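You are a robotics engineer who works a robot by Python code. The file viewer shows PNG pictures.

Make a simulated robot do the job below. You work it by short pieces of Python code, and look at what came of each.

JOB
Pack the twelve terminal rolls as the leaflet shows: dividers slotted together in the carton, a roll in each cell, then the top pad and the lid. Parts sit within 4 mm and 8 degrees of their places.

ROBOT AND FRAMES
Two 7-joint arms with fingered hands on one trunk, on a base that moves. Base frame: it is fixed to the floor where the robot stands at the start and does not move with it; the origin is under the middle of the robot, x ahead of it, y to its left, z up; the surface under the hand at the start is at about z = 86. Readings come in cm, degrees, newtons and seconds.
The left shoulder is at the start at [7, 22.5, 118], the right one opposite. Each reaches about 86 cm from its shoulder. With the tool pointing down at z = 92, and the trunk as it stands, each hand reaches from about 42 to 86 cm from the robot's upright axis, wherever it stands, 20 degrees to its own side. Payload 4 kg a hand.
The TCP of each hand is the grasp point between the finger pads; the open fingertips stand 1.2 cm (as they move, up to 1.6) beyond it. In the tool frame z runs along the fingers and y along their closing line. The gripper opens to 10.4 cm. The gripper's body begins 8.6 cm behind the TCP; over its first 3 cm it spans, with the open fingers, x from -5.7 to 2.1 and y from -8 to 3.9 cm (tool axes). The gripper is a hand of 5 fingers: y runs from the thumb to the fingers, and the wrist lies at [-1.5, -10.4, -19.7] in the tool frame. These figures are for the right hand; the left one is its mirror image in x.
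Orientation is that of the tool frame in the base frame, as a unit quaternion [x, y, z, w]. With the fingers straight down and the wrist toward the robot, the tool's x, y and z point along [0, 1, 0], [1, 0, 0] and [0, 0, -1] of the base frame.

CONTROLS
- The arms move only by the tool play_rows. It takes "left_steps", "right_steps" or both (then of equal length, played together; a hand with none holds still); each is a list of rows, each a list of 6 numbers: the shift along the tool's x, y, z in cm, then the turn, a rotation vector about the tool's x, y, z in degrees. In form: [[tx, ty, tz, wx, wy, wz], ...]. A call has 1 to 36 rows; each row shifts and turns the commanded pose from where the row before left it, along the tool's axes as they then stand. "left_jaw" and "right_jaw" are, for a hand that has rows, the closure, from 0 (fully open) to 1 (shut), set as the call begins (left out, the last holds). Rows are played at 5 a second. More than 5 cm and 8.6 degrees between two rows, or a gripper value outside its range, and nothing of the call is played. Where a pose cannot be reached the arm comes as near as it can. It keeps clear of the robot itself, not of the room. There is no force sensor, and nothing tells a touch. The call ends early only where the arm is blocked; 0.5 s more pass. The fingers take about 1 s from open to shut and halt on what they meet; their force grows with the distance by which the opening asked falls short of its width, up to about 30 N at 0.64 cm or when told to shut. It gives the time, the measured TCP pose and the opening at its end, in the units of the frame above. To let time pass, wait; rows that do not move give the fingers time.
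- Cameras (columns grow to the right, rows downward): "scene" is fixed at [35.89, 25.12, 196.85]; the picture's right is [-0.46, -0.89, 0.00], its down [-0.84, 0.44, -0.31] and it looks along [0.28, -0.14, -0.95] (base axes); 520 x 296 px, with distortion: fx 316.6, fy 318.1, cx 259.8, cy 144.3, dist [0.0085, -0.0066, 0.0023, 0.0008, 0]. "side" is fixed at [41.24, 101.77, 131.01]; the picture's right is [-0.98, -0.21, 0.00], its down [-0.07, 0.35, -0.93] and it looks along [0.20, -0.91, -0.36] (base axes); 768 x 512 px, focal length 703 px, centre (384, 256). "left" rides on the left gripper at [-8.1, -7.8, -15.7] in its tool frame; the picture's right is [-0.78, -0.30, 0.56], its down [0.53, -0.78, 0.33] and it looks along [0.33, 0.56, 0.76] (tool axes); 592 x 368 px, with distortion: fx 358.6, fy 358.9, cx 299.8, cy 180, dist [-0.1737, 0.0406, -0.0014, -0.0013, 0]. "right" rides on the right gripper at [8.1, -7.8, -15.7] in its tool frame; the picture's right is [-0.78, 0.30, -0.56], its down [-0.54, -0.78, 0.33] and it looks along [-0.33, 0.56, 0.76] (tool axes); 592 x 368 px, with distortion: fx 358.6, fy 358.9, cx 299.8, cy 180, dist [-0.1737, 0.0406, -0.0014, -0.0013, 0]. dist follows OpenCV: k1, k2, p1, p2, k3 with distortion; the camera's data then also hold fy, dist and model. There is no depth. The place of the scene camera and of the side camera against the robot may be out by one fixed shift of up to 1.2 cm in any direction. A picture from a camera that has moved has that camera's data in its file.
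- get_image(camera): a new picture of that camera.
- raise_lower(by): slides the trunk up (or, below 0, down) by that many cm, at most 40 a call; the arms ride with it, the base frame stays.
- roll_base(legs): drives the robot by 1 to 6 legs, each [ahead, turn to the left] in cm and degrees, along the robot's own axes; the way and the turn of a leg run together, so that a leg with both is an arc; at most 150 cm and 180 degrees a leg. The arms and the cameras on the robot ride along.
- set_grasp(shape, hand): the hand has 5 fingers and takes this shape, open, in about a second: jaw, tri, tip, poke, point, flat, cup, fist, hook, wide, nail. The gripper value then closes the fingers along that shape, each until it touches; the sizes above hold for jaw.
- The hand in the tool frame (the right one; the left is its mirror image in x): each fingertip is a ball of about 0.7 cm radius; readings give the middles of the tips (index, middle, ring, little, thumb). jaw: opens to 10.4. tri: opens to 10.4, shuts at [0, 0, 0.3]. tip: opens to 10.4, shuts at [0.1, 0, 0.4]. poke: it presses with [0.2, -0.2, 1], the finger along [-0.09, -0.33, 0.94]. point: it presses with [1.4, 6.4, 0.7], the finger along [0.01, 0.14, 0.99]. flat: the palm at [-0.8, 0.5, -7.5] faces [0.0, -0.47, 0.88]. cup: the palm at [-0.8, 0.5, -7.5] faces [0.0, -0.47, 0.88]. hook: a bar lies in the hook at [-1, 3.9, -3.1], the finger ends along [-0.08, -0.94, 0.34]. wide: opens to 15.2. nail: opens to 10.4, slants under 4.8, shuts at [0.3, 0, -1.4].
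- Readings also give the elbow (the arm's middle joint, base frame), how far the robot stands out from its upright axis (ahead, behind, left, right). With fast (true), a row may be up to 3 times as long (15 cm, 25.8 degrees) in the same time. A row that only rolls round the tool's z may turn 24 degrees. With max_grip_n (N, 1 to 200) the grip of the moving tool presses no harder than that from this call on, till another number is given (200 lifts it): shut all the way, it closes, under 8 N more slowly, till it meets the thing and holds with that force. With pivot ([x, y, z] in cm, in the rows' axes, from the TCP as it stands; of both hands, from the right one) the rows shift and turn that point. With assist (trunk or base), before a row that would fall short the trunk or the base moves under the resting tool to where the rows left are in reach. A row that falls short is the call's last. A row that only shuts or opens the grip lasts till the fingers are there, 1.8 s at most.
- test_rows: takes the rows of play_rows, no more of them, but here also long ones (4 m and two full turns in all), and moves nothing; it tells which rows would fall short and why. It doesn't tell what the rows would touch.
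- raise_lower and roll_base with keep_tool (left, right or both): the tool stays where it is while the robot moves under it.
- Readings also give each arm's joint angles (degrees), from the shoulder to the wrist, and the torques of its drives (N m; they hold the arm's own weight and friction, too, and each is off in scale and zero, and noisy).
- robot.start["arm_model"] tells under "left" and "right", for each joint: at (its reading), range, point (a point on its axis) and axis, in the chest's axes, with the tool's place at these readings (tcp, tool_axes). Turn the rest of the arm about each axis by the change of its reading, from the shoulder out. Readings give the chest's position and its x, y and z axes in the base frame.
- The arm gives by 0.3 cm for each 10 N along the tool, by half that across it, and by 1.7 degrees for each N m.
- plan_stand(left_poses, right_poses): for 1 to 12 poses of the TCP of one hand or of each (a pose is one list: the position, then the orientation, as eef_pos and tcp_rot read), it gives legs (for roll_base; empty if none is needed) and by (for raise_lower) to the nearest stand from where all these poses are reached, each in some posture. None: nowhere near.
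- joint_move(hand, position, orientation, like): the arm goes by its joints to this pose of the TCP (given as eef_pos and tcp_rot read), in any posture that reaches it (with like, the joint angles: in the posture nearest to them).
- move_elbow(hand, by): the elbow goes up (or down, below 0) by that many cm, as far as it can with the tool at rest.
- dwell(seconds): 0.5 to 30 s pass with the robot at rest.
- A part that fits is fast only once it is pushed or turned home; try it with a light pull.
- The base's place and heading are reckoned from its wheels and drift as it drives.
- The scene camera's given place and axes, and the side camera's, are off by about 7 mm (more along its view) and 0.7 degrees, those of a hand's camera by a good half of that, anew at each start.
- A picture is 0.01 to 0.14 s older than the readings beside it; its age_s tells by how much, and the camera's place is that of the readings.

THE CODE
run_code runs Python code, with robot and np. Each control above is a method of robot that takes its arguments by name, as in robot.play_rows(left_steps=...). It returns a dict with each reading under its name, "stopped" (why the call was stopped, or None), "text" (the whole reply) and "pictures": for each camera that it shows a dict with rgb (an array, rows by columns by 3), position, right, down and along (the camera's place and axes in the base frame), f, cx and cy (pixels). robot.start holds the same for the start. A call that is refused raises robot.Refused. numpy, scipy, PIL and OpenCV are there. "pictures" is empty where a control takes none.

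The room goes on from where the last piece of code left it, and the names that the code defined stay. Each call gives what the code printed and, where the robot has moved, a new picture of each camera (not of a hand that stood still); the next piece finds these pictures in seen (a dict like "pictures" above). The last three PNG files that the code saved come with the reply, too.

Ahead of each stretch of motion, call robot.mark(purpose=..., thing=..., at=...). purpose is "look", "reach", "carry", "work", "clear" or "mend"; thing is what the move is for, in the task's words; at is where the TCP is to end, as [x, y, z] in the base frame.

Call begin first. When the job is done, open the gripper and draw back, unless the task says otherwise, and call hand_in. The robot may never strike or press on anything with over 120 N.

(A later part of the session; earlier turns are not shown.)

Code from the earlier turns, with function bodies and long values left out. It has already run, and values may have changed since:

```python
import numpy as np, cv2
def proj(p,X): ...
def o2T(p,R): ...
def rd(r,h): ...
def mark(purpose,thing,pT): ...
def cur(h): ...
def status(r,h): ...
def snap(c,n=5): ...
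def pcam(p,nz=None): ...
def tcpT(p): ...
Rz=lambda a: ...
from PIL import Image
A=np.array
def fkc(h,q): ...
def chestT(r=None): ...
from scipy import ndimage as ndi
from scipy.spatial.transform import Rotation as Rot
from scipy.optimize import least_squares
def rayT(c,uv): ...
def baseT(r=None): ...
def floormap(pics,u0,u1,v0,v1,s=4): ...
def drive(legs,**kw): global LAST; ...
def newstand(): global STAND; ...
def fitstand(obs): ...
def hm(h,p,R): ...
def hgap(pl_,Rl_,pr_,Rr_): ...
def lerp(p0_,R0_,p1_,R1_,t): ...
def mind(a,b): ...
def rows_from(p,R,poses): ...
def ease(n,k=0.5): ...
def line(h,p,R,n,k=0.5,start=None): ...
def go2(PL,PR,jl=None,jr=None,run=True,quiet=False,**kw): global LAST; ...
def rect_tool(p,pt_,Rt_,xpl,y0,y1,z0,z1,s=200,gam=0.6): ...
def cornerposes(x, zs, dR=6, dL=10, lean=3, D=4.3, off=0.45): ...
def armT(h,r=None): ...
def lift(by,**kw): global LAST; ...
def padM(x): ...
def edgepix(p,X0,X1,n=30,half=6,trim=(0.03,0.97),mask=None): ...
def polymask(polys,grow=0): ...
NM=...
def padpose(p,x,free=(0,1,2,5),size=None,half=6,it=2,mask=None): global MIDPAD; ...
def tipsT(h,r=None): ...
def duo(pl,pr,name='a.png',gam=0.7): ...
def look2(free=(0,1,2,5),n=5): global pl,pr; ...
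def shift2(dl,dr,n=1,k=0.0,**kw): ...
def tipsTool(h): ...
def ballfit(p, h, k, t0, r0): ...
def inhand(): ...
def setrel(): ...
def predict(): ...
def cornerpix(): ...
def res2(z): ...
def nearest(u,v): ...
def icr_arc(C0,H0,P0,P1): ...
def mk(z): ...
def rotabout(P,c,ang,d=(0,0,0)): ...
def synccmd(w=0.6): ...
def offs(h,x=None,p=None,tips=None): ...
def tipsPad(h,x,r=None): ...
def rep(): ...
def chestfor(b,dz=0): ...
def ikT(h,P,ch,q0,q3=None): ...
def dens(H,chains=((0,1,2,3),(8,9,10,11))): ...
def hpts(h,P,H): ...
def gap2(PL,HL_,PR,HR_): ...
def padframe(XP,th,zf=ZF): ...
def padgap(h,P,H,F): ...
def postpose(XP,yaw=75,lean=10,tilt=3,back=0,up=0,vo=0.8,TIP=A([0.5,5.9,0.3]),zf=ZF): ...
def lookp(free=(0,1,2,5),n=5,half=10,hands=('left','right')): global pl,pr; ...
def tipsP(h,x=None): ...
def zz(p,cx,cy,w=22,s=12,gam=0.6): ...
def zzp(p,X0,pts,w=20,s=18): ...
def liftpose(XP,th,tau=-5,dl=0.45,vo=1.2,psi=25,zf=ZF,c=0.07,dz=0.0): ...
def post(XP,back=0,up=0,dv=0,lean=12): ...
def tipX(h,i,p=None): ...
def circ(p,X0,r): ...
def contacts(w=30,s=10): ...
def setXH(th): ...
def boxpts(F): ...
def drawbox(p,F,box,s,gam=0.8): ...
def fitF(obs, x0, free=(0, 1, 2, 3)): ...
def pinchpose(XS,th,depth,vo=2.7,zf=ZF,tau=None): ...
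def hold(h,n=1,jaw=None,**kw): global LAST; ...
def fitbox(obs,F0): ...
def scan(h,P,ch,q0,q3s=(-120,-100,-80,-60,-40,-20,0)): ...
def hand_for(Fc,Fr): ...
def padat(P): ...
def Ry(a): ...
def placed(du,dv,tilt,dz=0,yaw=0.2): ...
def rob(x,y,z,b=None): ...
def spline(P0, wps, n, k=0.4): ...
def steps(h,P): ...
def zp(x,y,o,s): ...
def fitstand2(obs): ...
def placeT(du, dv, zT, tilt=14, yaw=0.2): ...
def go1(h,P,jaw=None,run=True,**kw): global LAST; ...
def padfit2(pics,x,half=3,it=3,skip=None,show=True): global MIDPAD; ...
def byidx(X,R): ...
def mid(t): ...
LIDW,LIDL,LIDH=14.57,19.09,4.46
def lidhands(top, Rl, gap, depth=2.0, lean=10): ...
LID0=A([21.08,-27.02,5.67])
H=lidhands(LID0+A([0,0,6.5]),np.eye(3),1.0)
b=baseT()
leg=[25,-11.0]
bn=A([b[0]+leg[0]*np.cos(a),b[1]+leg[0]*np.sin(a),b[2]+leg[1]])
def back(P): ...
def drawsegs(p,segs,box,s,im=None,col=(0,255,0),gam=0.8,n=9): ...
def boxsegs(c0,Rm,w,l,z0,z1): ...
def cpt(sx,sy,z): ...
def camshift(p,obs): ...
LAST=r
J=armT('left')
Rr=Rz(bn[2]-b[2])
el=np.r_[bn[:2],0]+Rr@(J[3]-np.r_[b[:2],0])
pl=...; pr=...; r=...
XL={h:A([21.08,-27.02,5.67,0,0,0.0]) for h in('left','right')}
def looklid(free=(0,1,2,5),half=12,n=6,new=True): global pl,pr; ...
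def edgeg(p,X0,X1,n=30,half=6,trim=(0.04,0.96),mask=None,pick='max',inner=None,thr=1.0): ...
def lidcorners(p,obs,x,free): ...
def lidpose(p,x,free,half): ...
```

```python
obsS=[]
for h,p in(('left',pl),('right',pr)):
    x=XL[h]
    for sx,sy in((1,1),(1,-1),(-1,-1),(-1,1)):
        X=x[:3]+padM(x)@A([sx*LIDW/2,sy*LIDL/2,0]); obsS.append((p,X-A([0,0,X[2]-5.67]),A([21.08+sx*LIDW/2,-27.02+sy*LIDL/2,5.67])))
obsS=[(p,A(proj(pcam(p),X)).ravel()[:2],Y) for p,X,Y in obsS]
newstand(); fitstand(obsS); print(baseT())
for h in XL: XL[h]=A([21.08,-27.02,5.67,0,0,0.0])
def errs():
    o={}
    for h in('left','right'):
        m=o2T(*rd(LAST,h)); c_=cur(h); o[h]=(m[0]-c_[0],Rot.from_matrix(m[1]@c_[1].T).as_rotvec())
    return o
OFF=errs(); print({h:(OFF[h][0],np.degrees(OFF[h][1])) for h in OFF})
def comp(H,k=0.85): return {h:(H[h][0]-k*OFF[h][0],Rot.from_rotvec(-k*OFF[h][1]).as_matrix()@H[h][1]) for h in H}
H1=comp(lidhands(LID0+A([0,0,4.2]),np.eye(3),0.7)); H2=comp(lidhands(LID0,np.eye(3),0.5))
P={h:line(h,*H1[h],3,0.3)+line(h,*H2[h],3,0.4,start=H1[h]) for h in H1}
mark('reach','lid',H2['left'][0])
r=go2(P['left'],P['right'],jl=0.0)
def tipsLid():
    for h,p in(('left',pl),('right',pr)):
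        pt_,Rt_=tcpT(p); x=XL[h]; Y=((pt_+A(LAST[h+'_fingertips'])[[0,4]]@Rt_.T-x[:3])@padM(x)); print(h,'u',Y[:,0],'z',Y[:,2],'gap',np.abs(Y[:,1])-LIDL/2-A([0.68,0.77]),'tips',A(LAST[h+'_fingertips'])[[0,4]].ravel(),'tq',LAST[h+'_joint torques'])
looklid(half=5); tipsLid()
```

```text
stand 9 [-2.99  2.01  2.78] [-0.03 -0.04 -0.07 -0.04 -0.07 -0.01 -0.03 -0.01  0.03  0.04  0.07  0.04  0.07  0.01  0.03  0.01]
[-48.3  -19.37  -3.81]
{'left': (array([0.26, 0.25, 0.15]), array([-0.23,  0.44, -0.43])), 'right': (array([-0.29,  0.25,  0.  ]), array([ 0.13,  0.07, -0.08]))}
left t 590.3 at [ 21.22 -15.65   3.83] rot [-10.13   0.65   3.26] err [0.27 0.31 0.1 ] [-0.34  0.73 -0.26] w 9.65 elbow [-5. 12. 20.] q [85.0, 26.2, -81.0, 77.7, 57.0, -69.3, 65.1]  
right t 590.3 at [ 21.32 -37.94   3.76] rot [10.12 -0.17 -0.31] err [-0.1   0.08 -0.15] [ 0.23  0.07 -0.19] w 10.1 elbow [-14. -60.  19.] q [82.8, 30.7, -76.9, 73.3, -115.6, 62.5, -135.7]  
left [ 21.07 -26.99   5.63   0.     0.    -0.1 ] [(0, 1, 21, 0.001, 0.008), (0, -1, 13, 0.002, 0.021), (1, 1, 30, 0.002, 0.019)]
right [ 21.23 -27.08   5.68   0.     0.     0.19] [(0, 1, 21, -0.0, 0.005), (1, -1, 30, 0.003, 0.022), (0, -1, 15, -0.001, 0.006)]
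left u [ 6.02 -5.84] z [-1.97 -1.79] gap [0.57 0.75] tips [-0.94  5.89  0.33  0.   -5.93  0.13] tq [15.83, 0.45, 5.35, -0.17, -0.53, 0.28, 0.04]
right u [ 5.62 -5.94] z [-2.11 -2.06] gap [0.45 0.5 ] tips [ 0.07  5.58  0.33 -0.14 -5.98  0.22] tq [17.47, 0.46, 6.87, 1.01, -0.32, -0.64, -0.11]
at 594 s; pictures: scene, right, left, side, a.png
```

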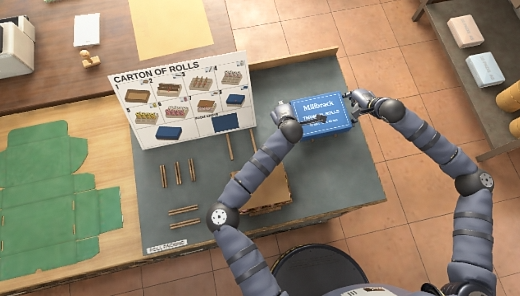

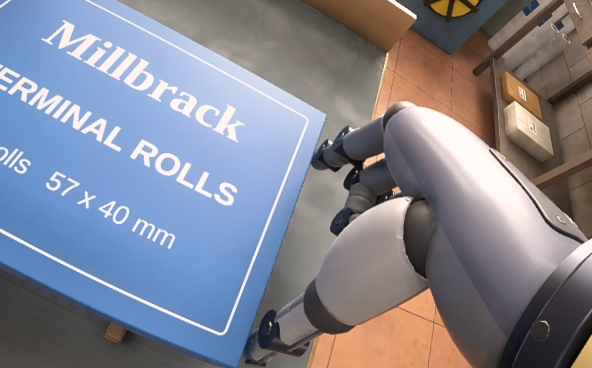

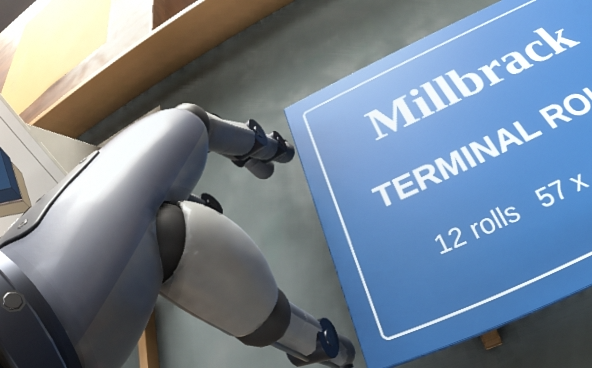

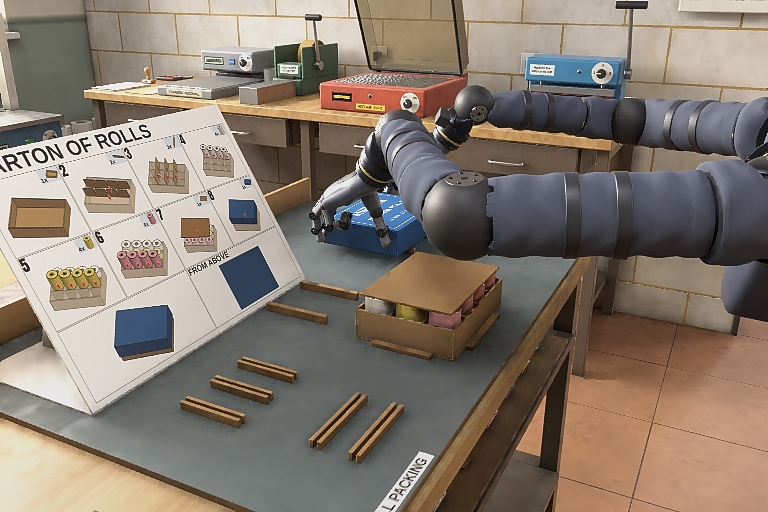

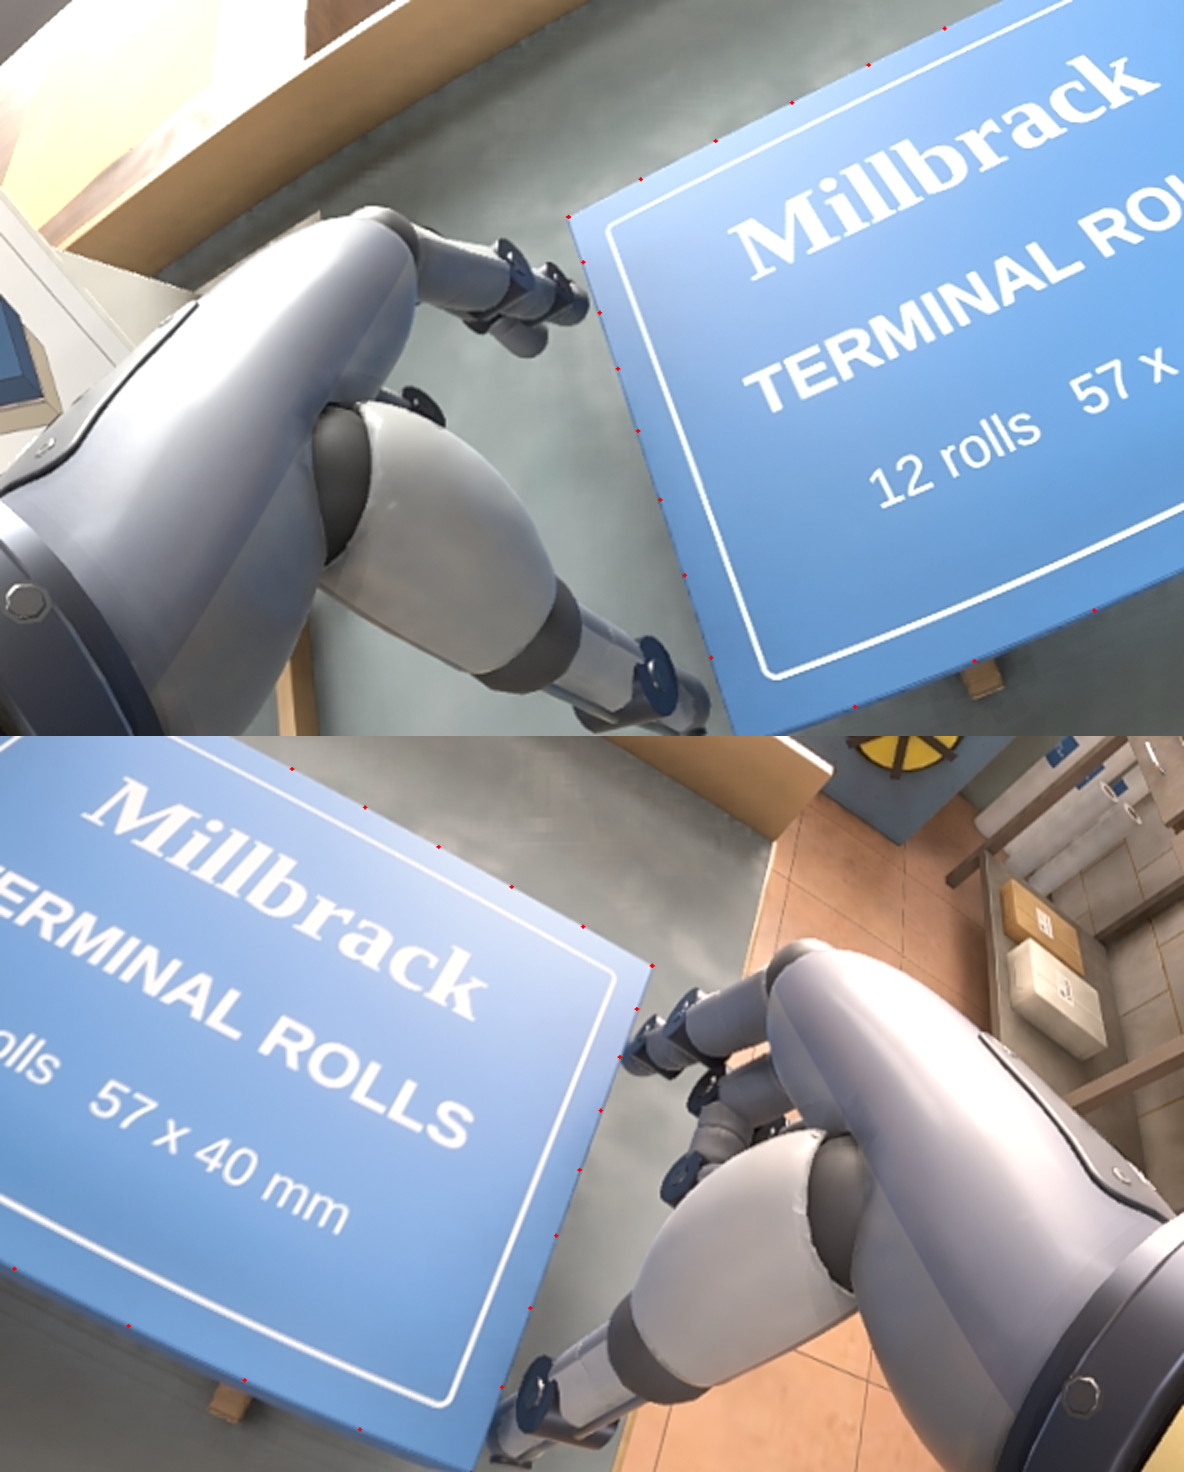

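```python
R0lid=LAST
Lc,Rc_=cur('left'),cur('right')
GL=(Lc[0]+A([0,-1.0,-0.05]),Rz(0.5)@Lc[1]); GR=(Rc_[0]+A([0,0.84,0]),Rc_[1])
PL=line('left',*GL,3,0.3)+[GL]; PR=line('right',*GR,3,0.3)+[GR]
mark('reach','lid',GL[0])
r=go2(PL,PR)
def fest(h,r,r0):
    q=A(r[h+'_joint angles']); t,Rm,Pj=fkc(h,q); Jm=np.zeros((7,3))
    for i in range(7):
        dq=q.copy(); dq[i]+=0.01; Jm[i]=(fkc(h,dq)[0]-t)/np.radians(0.01)/100
    d=A(r[h+'_joint torques'])-A(r0[h+'_joint torques']); w=1/A([0.8,0.8,0.5,0.5,0.15,0.15,0.1])
    return chestT()[1]@np.linalg.lstsq(Jm*w[:,None],d*w,rcond=None)[0]
looklid(half=5); tipsLid(); print([fest(h,LAST,R0lid) for h in('left','right')])
```

```text
left t 596.0 at [ 21.12 -16.41   3.82] rot [-9.62  0.61  4.  ] err [0.17 0.55 0.14] [ 0.15  0.72 -0.02] w 9.6 elbow [-4. 11. 20.] q [85.2, 24.7, -81.2, 77.1, 56.0, -70.3, 66.4]  
right t 596.0 at [ 21.28 -36.81   3.87] rot [10.12 -0.17 -0.4 ] err [-0.15  0.36 -0.04] [ 0.24  0.07 -0.28] w 9.78 elbow [-14. -60.  19.] q [83.1, 29.8, -77.1, 73.4, -116.1, 63.0, -134.6]  
left [ 21.34 -26.87   5.64   0.     0.     0.09] [(0, 1, 21, -0.004, 0.019), (0, -1, 13, 0.004, 0.033), (1, 1, 21, 0.004, 0.037)]
right [ 21.25 -26.91   5.65   0.     0.     0.05] [(0, 1, 23, 0.002, 0.008), (1, -1, 17, -0.001, 0.031), (0, -1, 15, 0.007, 0.027)]
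left u [ 5.86 -6.1 ] z [-2.16 -1.97] gap [-0.02  0.01] tips [-0.74  5.98  0.32  0.13 -5.95  0.11] tq [15.91, -3.03, 5.3, 0.87, -0.13, 0.7, 0.14]
right u [ 5.78 -5.91] z [-1.99 -1.73] gap [-0.03 -0.08] tips [-0.07  5.8   0.3  -0.17 -5.89  0.01] tq [18.12, -1.83, 7.07, 2.17, 0.18, -1.12, 0.02]
[array([-0.49, -3.21, -0.48]), array([-0.01,  3.21,  0.43])]
at 600 s; pictures: scene, right, left, side, a.png
```

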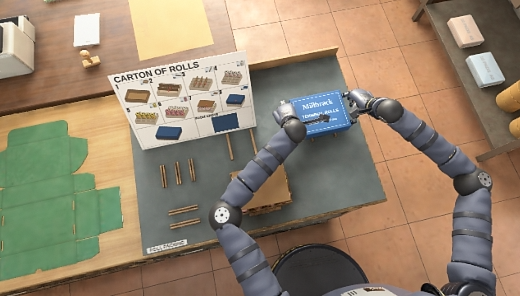

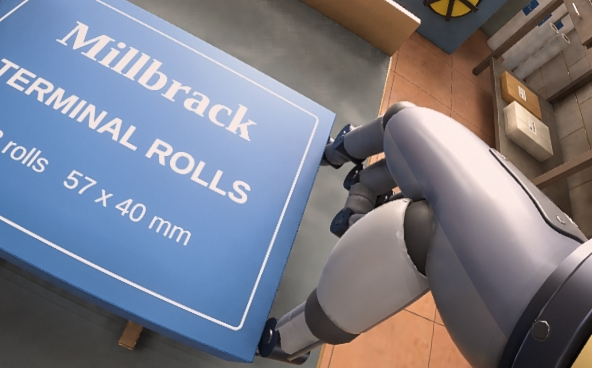

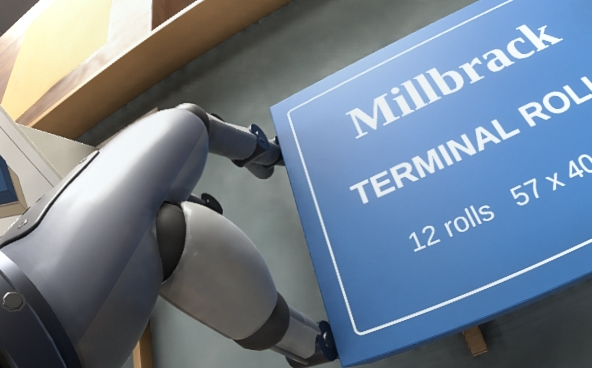

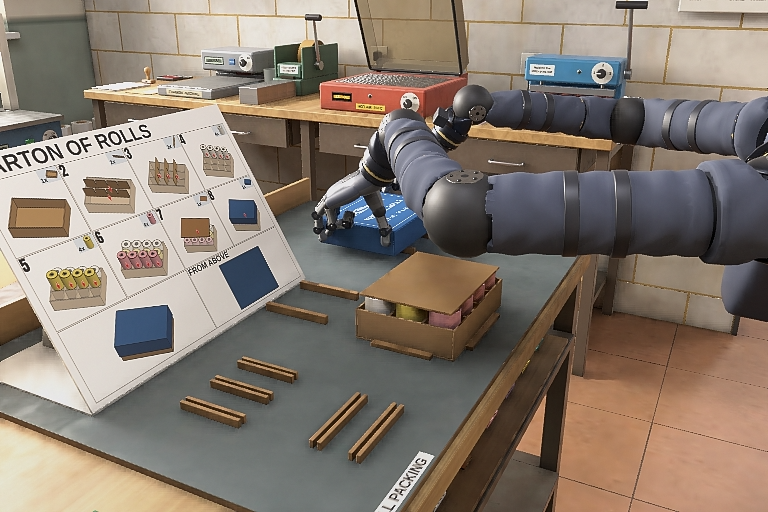

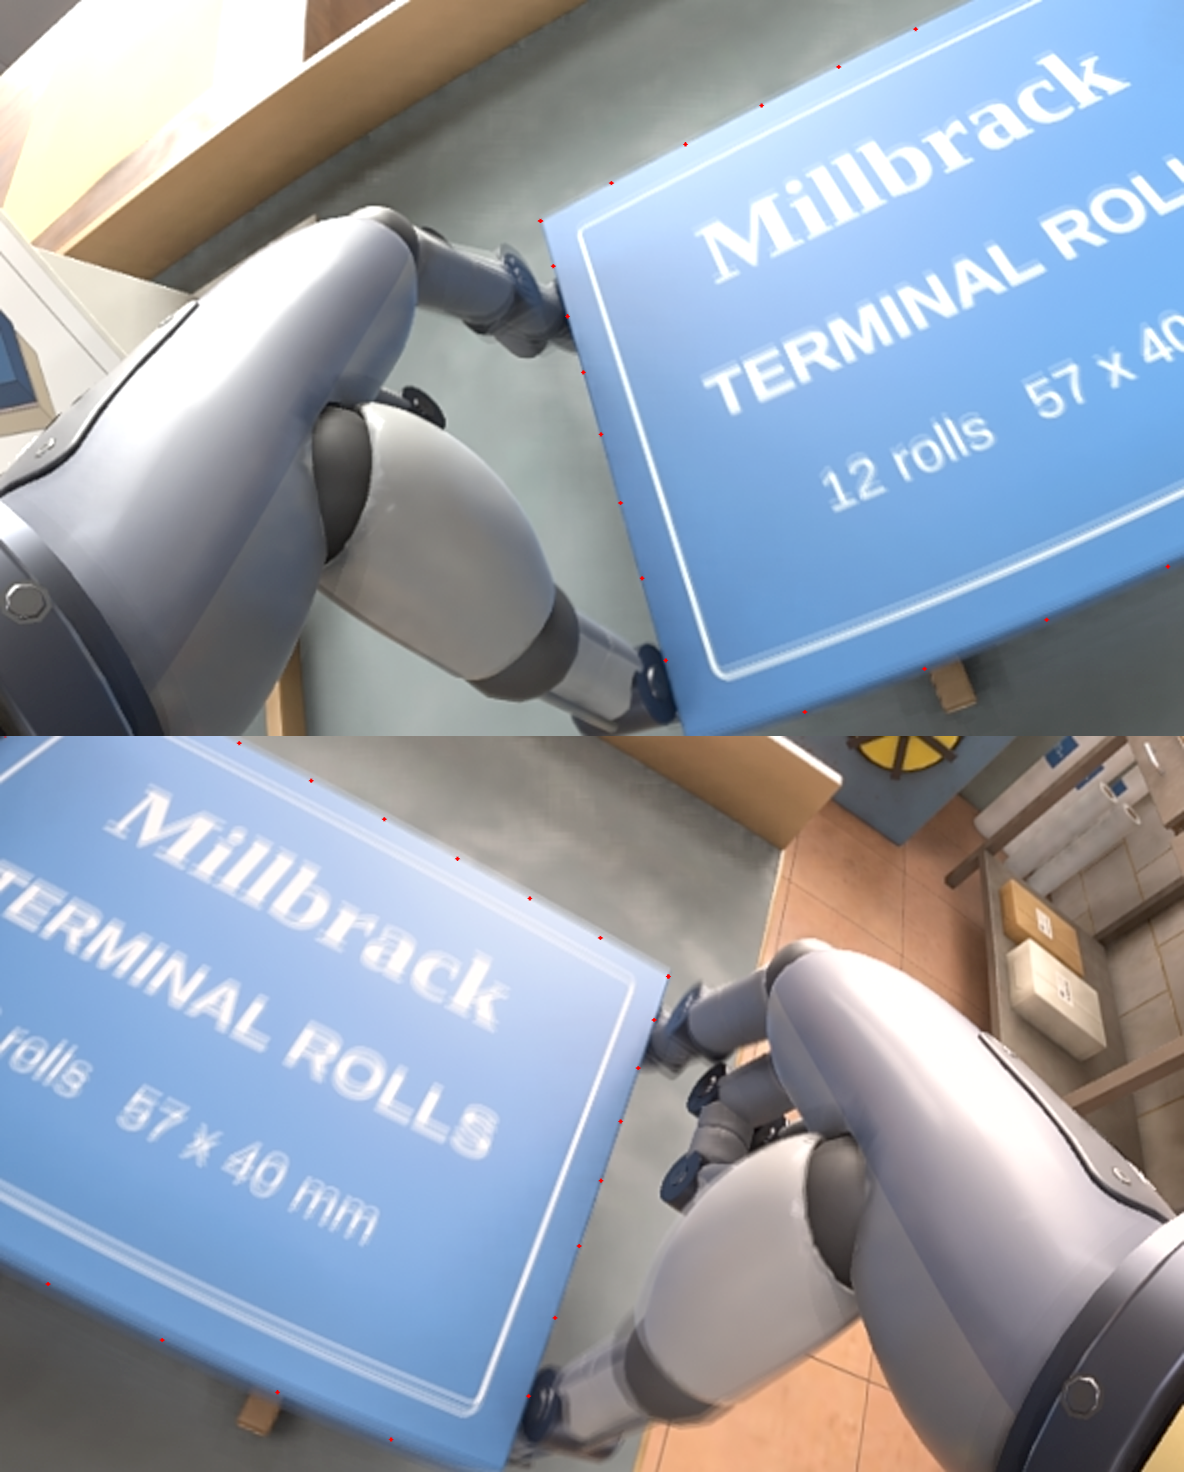

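```python
def single(p,i): 
    q=dict(p); q['rgb']=p[[k for k in p if isinstance(p[k],list) and len(p[k])>1 and hasattr(p[k][0],'shape')][0]][i]; return q
for h,p in(('right',pr),('left',pl)):
    for i in range(6):
        x,info=lidpose(single(p,i),XL[h],(0,1,2,5),7); print(h,i,x)
pr2=snap('right',3); pl2=snap('left',3)
for h,p in(('right',pr2),('left',pl2)):
    for i in range(3):
        x,info=lidpose(single(p,i),XL[h]+A([0.2,0,0,0,0,0]),(0,1,2,5),7); print(h,'new',i,x)
Image.fromarray(np.vstack([np.hstack([zz(single(pr,i),300,250,110,1.4) for i in (0,2,5)]+[zz(pr2,300,250,110,1.4)]),np.hstack([zz(single(pl,i),300,230,110,1.4) for i in (0,2,5)]+[zz(pl2,300,230,110,1.4)])])).save('a.png')
```

```text
right 0 [ 21.28 -26.97   5.66   0.     0.     0.25]
right 1 [ 21.22 -26.91   5.64   0.     0.     0.04]
right 2 [ 21.23 -26.9    5.63   0.     0.     0.02]
right 3 [ 21.34 -26.92   5.7    0.     0.     0.29]
right 4 [ 21.46 -26.91   5.73   0.     0.     0.41]
right 5 [ 21.49 -26.92   5.72   0.     0.     0.29]
left 0 [ 21.41 -26.87   5.54   0.     0.     0.28]
left 1 [ 21.41 -26.82   5.55   0.     0.     0.17]
left 2 [ 21.42 -26.83   5.53   0.     0.     0.03]
left 3 [ 21.47 -26.83   5.54   0.     0.    -0.11]
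left 4 [ 21.48 -26.84   5.54   0.     0.     0.01]
left 5 [ 21.6  -26.83   5.6    0.     0.    -0.1 ]
right new 0 [ 21.45 -27.     5.69   0.     0.     0.27]
right new 1 [ 21.43 -27.     5.68   0.     0.     0.31]
right new 2 [ 21.41 -26.98   5.68   0.     0.     0.31]
left new 0 [ 21.43 -26.89   5.38   0.     0.    -0.02]
left new 1 [ 21.42 -26.89   5.39   0.     0.    -0.08]
left new 2 [ 21.42 -26.9    5.4    0.     0.    -0.1 ]
code289:2: RuntimeWarning: invalid value encountered in power
  m=np.asarray(zoom(p,(int(cx-w),int(cy-w),int(cx+w),int(cy+w)),s)).astype(float); return np.clip((m/255)**gam*290,0,255).astype(np.uint8)
code289:2: RuntimeWarning: invalid value encountered in cast
  m=np.asarray(zoom(p,(int(cx-w),int(cy-w),int(cx+w),int(cy+w)),s)).astype(float); return np.clip((m/255)**gam*290,0,255).astype(np.uint8)
at 603 s; pictures: a.png
```

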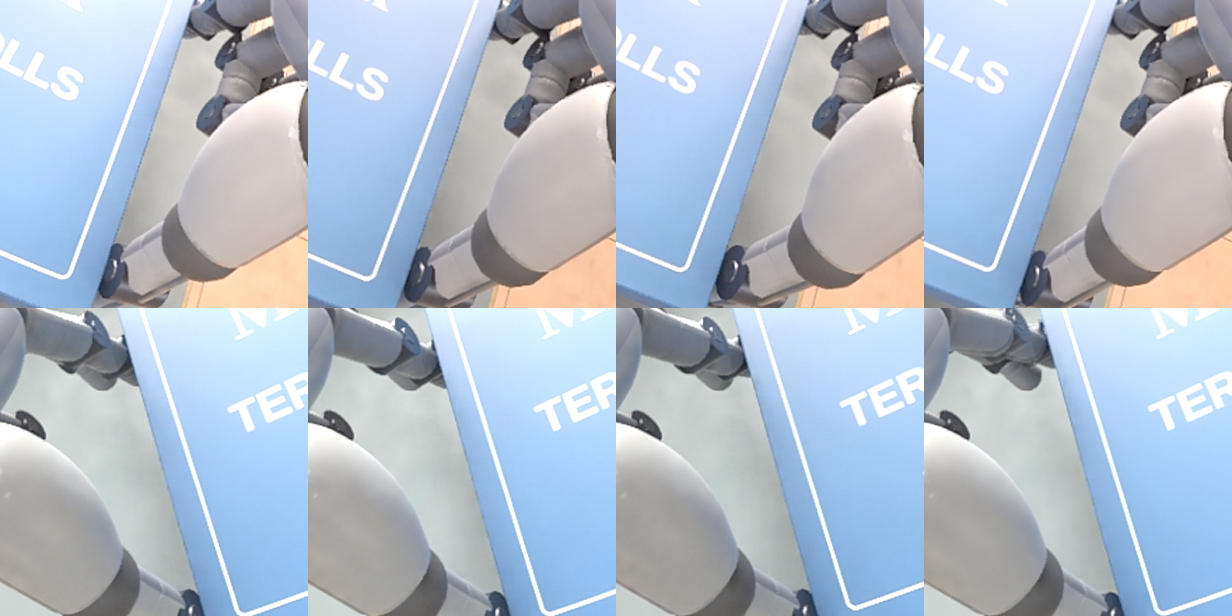

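```python
for i in range(4):
    r=robot.dwell(seconds=0.5); LAST=r
    print(r['t'],[ (r[h+'_gripper_width'],A(r[h+'_fingertips'])[[0,1,4] if h=='left' else [0,4]].ravel()) for h in('left','right')])
print([fest(h,LAST,R0lid) for h in('left','right')])
```

```text
605.5 [(9.0, array([-0.8 ,  5.06,  0.59,  0.93,  5.95,  0.34,  0.  , -5.47,  0.04])), (9.36, array([ 0.02,  5.96,  0.1 , -0.11, -5.63,  0.06]))]
606.2 [(9.0, array([-0.8 ,  5.06,  0.59,  0.93,  5.95,  0.34,  0.  , -5.47,  0.04])), (9.36, array([ 0.01,  5.93,  0.22, -0.11, -5.63,  0.06]))]
606.9 [(9.0, array([-0.8 ,  5.06,  0.59,  0.93,  5.95,  0.34,  0.  , -5.47,  0.04])), (9.36, array([ 0.01,  5.93,  0.22, -0.11, -5.63,  0.06]))]
607.6 [(9.01, array([-0.81,  5.18,  0.5 ,  0.93,  5.95,  0.34,  0.  , -5.47,  0.04])), (9.36, array([ 0.01,  5.93,  0.22, -0.11, -5.63,  0.06]))]
[array([-0.25, -4.75, -0.72]), array([-0.19,  4.82,  0.11])]
at 608 s; pictures: scene, side
```

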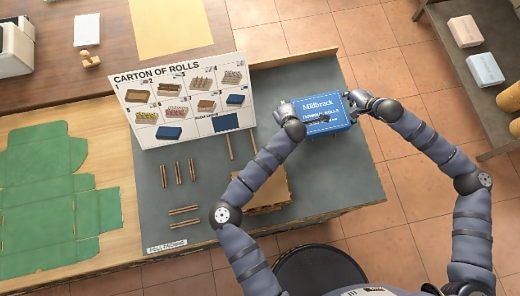

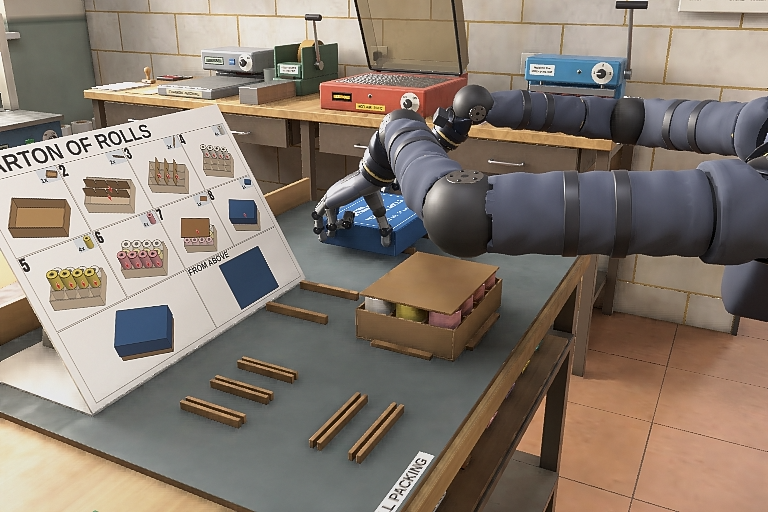

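```python
log=[]
for i in range(8):
    r=robot.dwell(seconds=0.5); LAST=r; p=snap('right',1); log.append((r,p))
x=XL['right']+A([0.2,0,0,0,0,0])
for r,p in log:
    x,info=lidpose(p,x,(0,1,2,5),8)
    print(r['t'],x[[0,1,2,5]],[ (r[h+'_gripper_width'],A(r[h+'_fingertips'])[[0,1,4] if h=='left' else [0,4],1:].ravel()) for h in('left','right')])
```

```text
610.3 [ 21.42 -27.01   5.69   0.32] [(9.01, array([ 5.18,  0.5 ,  5.95,  0.34, -5.47,  0.04])), (9.36, array([ 5.93,  0.22, -5.63,  0.06]))]
611.3 [ 21.44 -27.     5.69   0.17] [(9.15, array([ 5.18,  0.5 ,  5.95,  0.34, -5.47,  0.04])), (9.36, array([ 5.93,  0.22, -5.63,  0.06]))]
612.3 [ 21.47 -27.     5.68   0.24] [(9.23, array([ 6.1 ,  0.2 ,  5.95,  0.34, -5.41,  0.14])), (9.34, array([ 6.  ,  0.08, -5.64,  0.09]))]
613.3 [ 21.42 -26.98   5.68   0.31] [(9.07, array([ 5.95,  0.3 ,  5.95,  0.34, -5.46,  0.06])), (9.34, array([ 5.95,  0.19, -5.64,  0.09]))]
614.3 [ 21.4  -26.98   5.68   0.4 ] [(9.11, array([ 5.46,  0.38,  5.95,  0.34, -5.46,  0.06])), (9.35, array([ 5.95,  0.19, -5.6 ,  0.1 ]))]
615.3 [ 21.4  -26.98   5.68   0.39] [(9.05, array([ 5.14,  0.42,  5.95,  0.34, -5.46,  0.06])), (9.35, array([ 5.95,  0.19, -5.6 ,  0.1 ]))]
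616.2 [ 21.39 -26.99   5.68   0.44] [(9.08, array([ 5.14,  0.42,  5.95,  0.34, -5.46,  0.06])), (9.35, array([ 5.95,  0.19, -5.55,  0.06]))]
617.3 [ 21.4  -26.99   5.68   0.41] [(9.02, array([ 5.09,  0.47,  5.95,  0.34, -5.46,  0.06])), (9.35, array([ 5.95,  0.19, -5.55,  0.06]))]
at 618 s; pictures: scene, side
```

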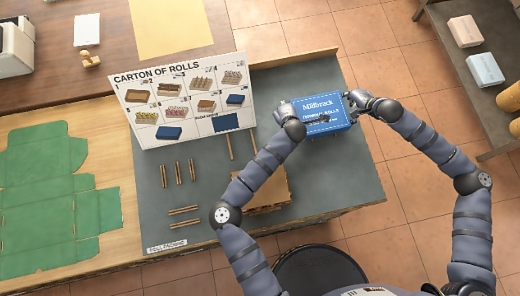

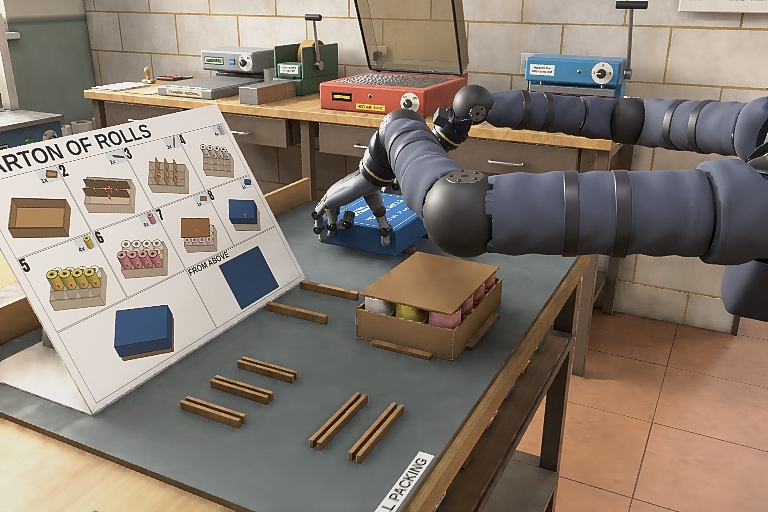

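```python
def share(h,r,r0):
    q=A(r[h+'_joint angles']); tp=A(r[h+'_fingertips'])[[0,4]]; Rc=chestT()[1]; cols=[]
    def pt(q,k): t,Rm,_=fkc(h,q); return t+Rm@tp[k]
    Js=[]
    for k in(0,1):
        Jm=np.zeros((7,3))
        for i in range(7):
            dq=q.copy(); dq[i]+=0.01; Jm[i]=Rc@(pt(dq,k)-pt(q,k))/np.radians(0.01)/100
        Js.append(Jm)
    M=np.c_[Js[0][:,1],Js[1][:,1],(Js[0][:,0]+Js[1][:,0])/2,(Js[0][:,2]+Js[1][:,2])/2]
    d=A(r[h+'_joint torques'])-A(r0[h+'_joint torques']); w=1/A([0.8,0.8,0.5,0.5,0.15,0.15,0.05])
    return np.linalg.lstsq(M*w[:,None],d*w,rcond=None)[0],d
for r,p in log[::2]: print(r['t'],[share(h,r,R0lid)[0] for h in('left','right')])
print(share('left',LAST,R0lid)[1],share('right',LAST,R0lid)[1])
looklid(half=6,n=1); tipsLid()
```

```text
610.3 [array([-1.4 , -3.11, -0.94,  0.15]), array([ 1.77,  3.21, -0.34,  0.24])]
612.3 [array([-1.37, -3.19, -0.14, -0.48]), array([ 1.95,  2.82, -0.23, -0.13])]
614.3 [array([-1.96, -2.37, -1.29, -0.47]), array([ 1.87,  2.84,  0.11, -0.06])]
616.2 [array([-1.77, -2.63, -1.06,  0.14]), array([ 1.68,  3.08, -0.12,  0.21])]
[ 0.26 -4.97  0.31  1.23  0.55  0.63  0.13] [ 0.18 -3.22  0.16  1.84  0.74 -0.68  0.25]
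left [ 21.4  -27.03   5.81   0.     0.    -0.03] [(0, 1, 21, 0.002, 0.016), (0, -1, 13, 0.001, 0.014), (1, 1, 20, 0.006, 0.046)]
right [ 21.47 -27.02   5.68   0.     0.     0.13] [(0, 1, 22, -0.0, 0.004), (1, -1, 15, -0.001, 0.023), (0, -1, 17, 0.002, 0.015)]
left u [ 4.94 -5.64] z [-2.46 -2.1 ] gap [-0.17 -0.09] tips [-0.79  5.09  0.47  0.02 -5.46  0.06] tq [16.09, -4.52, 5.66, 1.06, 0.02, 0.91, 0.17]
right u [ 5.62 -5.88] z [-1.89 -1.77] gap [-0.07 -0.29] tips [-0.02  5.95  0.19  0.01 -5.55  0.06] tq [17.65, -2.76, 7.03, 2.85, 0.42, -1.32, 0.14]
at 620 s; pictures: a.png
```

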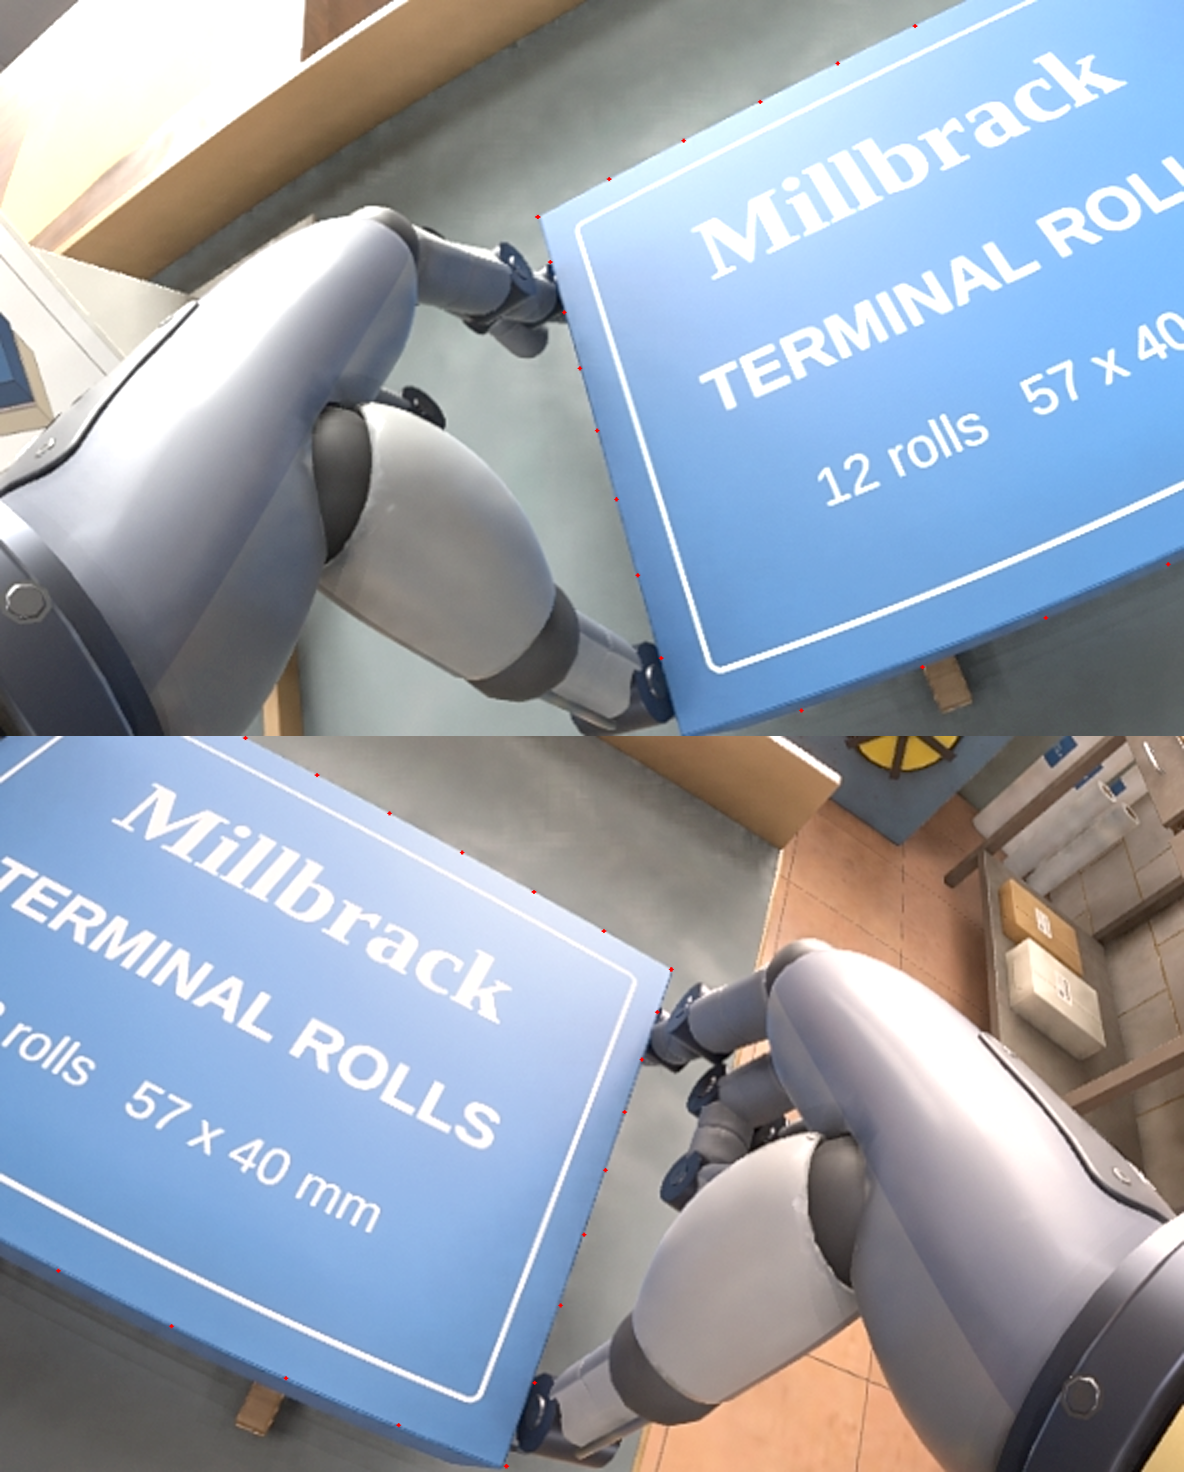

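```python
Lc,Rc_=cur('left'),cur('right')
GL=(Lc[0]+A([0,-0.3,0]),Rz(-0.7)@Lc[1]); GR=(Rc_[0]+A([0,0.3,0]),Rz(0.7)@Rc_[1]); up=A([0,0,2.5])
PL=[GL,GL]+line('left',GL[0]+up,GL[1],3,0.4,start=GL); PR=[GR,GR]+line('right',GR[0]+up,GR[1],3,0.4,start=GR)
mark('carry','lid',A([0.08,10.5,4.5]))
r=go2(PL,PR)
for h in XL: XL[h]=A([21.43,-27.0,5.68+2.5,0,0,0.1])
looklid(half=6,n=1); tipsLid(); print([share(h,LAST,R0lid)[0] for h in('left','right')])
```

```text
left t 621.9 at [ 21.25 -16.38   6.29] rot [-9.63  0.56  3.43] err [0.3  0.88 0.11] [0.16 0.67 0.11] w 8.98 elbow [-5. 11. 22.] q [88.4, 24.6, -81.4, 76.7, 59.0, -71.7, 65.2]  
right t 621.9 at [ 21.43 -37.09   6.34] rot [ 9.96 -0.23  0.01] err [ 0.   -0.22 -0.07] [ 0.08  0.02 -0.57] w 9.33 elbow [-14. -60.  21.] q [85.5, 29.5, -76.2, 72.8, -114.3, 65.4, -136.1]  
left [ 21.64 -26.9    8.03   0.     0.    -0.26] [(0, 1, 21, 0.001, 0.008), (0, -1, 15, 0.004, 0.013), (1, 1, 18, 0.003, 0.016)]
right [ 21.57 -26.91   8.14   0.     0.     0.07] [(0, 1, 22, 0.0, 0.007), (1, -1, 13, -0.006, 0.035), (0, -1, 17, 0.003, 0.016)]
left u [ 5.62 -5.88] z [-1.88 -1.82] gap [-0.24 -0.25] tips [-0.82  6.01  0.14  0.02 -5.46  0.07] tq [16.73, -7.19, 6.1, 1.33, 0.21, 1.31, 0.17]
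right u [ 5.69 -5.91] z [-1.89 -1.89] gap [-0.19 -0.15] tips [ 0.03  6.    0.13 -0.11 -5.6   0.08] tq [17.67, -5.3, 7.27, 3.76, 0.92, -1.61, 0.08]
[array([-3.95, -2.66, -0.43,  0.13]), array([ 4.35,  3.23, -0.16, -0.18])]
at 623 s; pictures: scene, right, left, side, a.png
```

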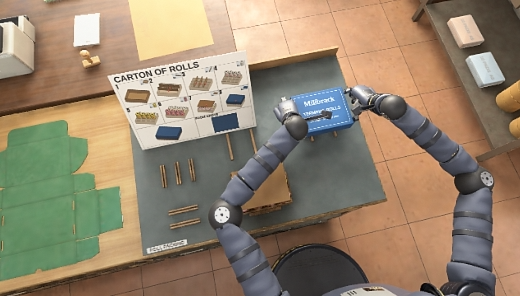

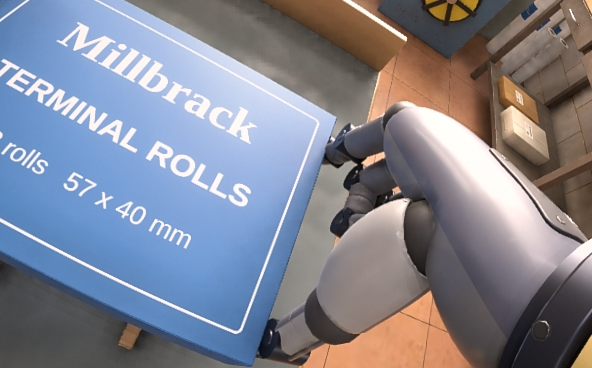

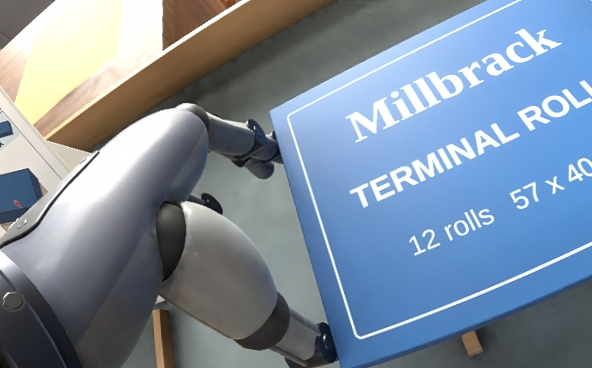

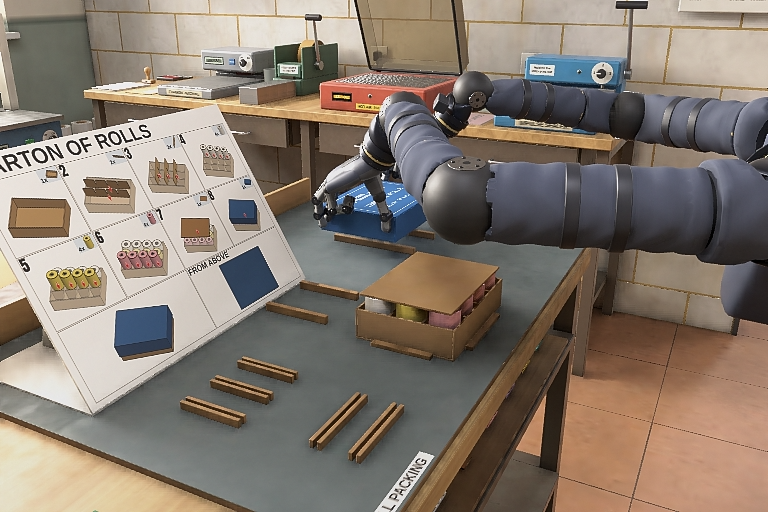

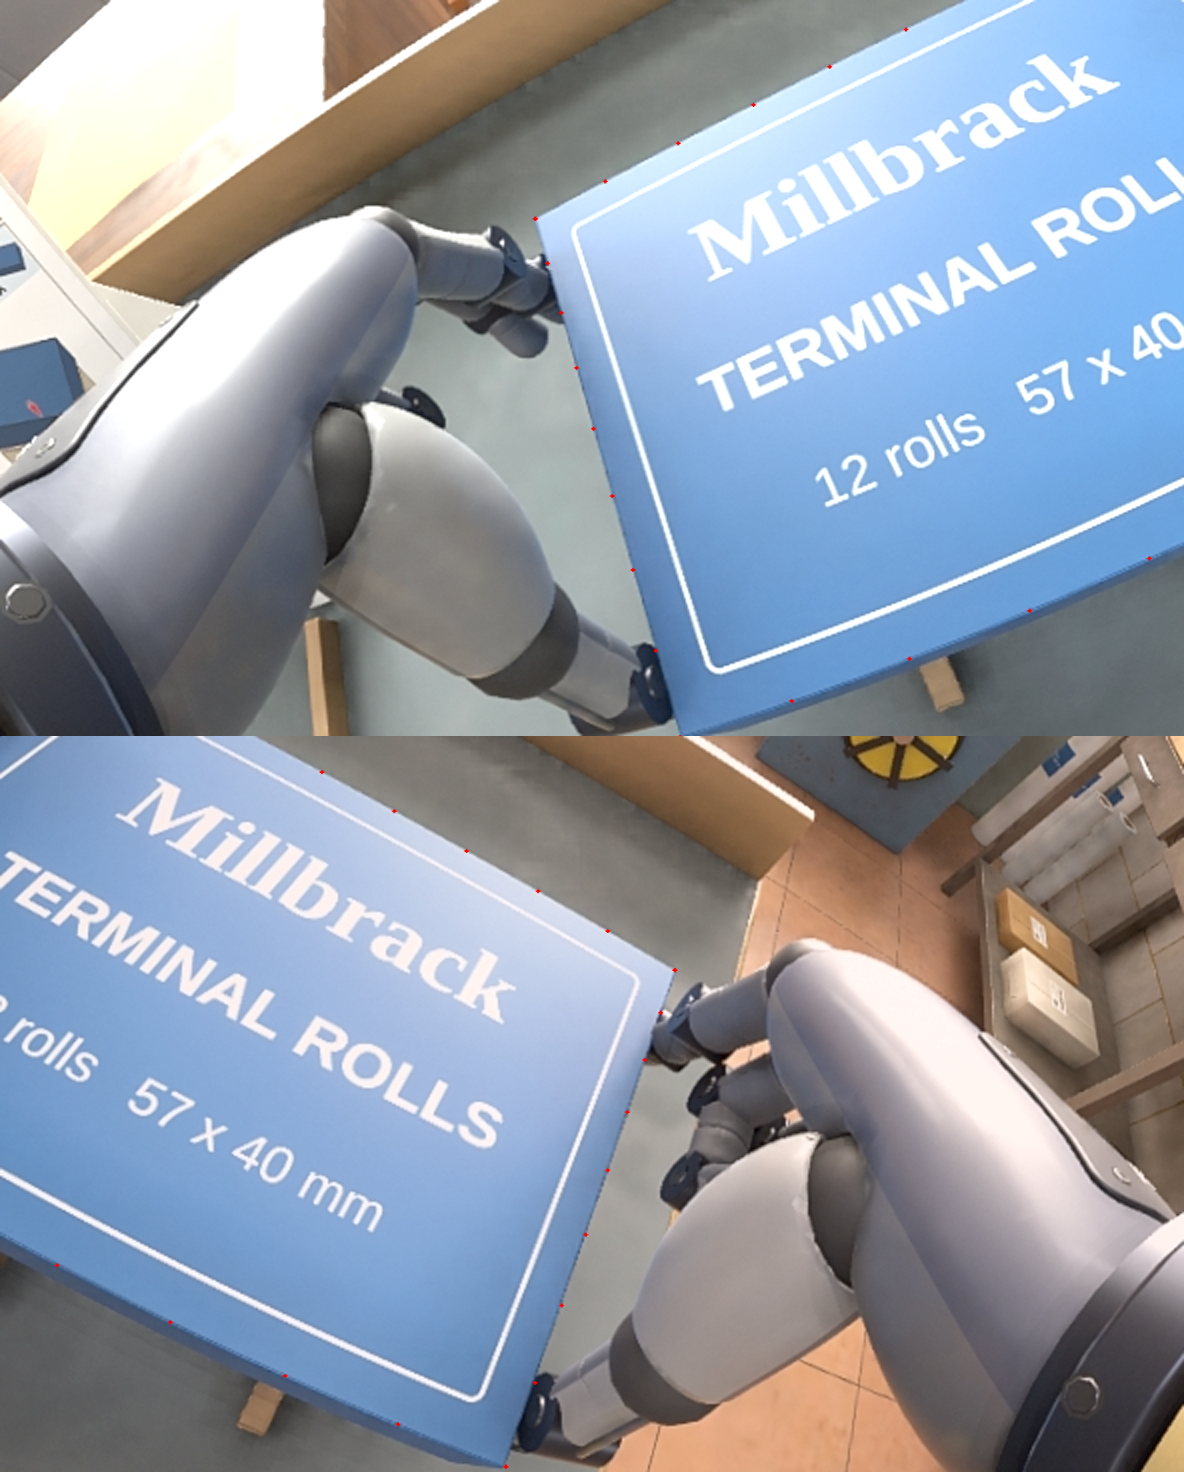

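```python
def carry2(wps,n,k=0.4,run=True):
    # wps: shifts of the lid from where it is now, the same for both hands
    Lc,Rc_=cur('left'),cur('right'); S=spline((np.zeros(3),np.eye(3)),[(A(w,float),np.eye(3)) for w in wps],n,k)
    return [(Lc[0]+s[0],Lc[1]) for s in S],[(Rc_[0]+s[0],Rc_[1]) for s in S],S
top=(XL['left'][:3]+XL['right'][:3])/2; tgt=A([0.08,-0.02,12.1]); d=tgt-top; print(top,d)
PL,PR,S=carry2([d*A([0.12,0.12,0])+A([0,0,3.6]),d*A([0.4,0.4,0])+A([0,0,4.9]),d*A([0.8,0.8,0])+A([0,0,4.8]),d],16)
print(steps('left',PL),[(top+s[0]).round(0).tolist() for s in S])
for h,P in(('left',PL),('right',PR)):
    q=A(LAST[h+'_joint angles'])
    for p in P[3::4]:
        q,e,J=ikT(h,p,chestT(),q,q[2]); print(h,q.round(0),round(e,2),J[3].round(0))
mark('carry','lid',PL[-1][0]-A([0,0,5.8]))
r=go2(PL,PR)
if isinstance(r,dict):
    for h in XL: XL[h]=np.r_[tgt,0,0,0]
    looklid(half=8,n=2); tipsLid(); ps=snap('scene',4); pd_=snap('side',4)
```

```text
[ 21.6  -26.9    8.08] [-21.52  26.88   4.02]
(np.float64(2.7), np.float64(0.0)) [[21.0, -26.0, 9.0], [20.0, -25.0, 11.0], [19.0, -24.0, 12.0], [18.0, -22.0, 12.0], [16.0, -20.0, 13.0], [15.0, -18.0, 13.0], [13.0, -16.0, 13.0], [11.0, -14.0, 13.0], [10.0, -12.0, 13.0], [8.0, -10.0, 13.0], [6.0, -8.0, 13.0], [5.0, -6.0, 13.0], [3.0, -4.0, 13.0], [2.0, -3.0, 13.0], [1.0, -1.0, 12.0], [0.0, -0.0, 12.0]]
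left [ 93.  34. -81.  91.  63. -76.  68.] 0.0 [-10.  17.  24.]
left [ 94.  52. -81. 109.  67. -77.  69.] 0.0 [-16.  26.  24.]
left [ 96.  71. -81. 122.  72. -74.  63.] 0.0 [-25.  32.  24.]
left [ 96.  86. -81. 128.  76. -71.  55.] 0.0 [-34.  35.  23.]
right [  89.   29.  -76.   82. -115.   72. -127.] 0.0 [-14. -59.  23.]
right [  90.   23.  -76.   95. -119.   81. -111.] 0.0 [-13. -56.  23.]
right [  90.   13.  -76.  101. -123.   89.  -97.] 0.0 [-11. -51.  23.]
right [  89.    4.  -76.  103. -126.   96.  -89.] 0.0 [-10. -45.  22.]
left t 626.9 at [-0.1  10.46 10.53] rot [-9.68  0.36  4.02] err [0.47 0.83 0.34] [0.12 0.47 0.7 ] w 8.96 elbow [-28.  35.  23.] q [86.9, 85.9, -71.6, 126.3, 76.5, -72.1, 53.6]  
right t 626.9 at [  0.13 -10.11  10.6 ] rot [ 9.87 -0.16  0.01] err [ 0.24 -0.12  0.17] [-0.02  0.08 -0.57] w 9.41 elbow [ -9. -46.  25.] q [92.8, 4.5, -79.9, 102.3, -122.9, 92.4, -86.3]  
left [ 0.1  -0.03 12.2   0.    0.    1.07] [(0, 1, 22, -0.003, 0.018), (0, -1, 12, -0.003, 0.034), (1, 1, 21, 0.009, 0.017)]
right [-0.01 -0.09 12.32  0.    0.    1.27] [(0, 1, 22, 0.001, 0.015), (1, -1, 12, -0.013, 0.036), (0, -1, 16, -0.006, 0.021)]
left u [ 5.43 -5.21] z [-1.94 -1.73] gap [-0.27 -0.19] tips [-0.82  5.27  0.34 -0.11 -5.35  0.1 ] tq [6.82, -6.41, 5.09, 1.62, 1.26, 1.61, 0.1]
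right u [ 5.78 -5.85] z [-1.92 -1.97] gap [-0.18 -0.35] tips [ 0.03  6.03  0.19 -0.12 -5.6   0.17] tq [14.37, -4.21, 8.08, 0.21, -1.02, -2.54, 0.29]
at 632 s; pictures: scene, right, left, side, a.png
```

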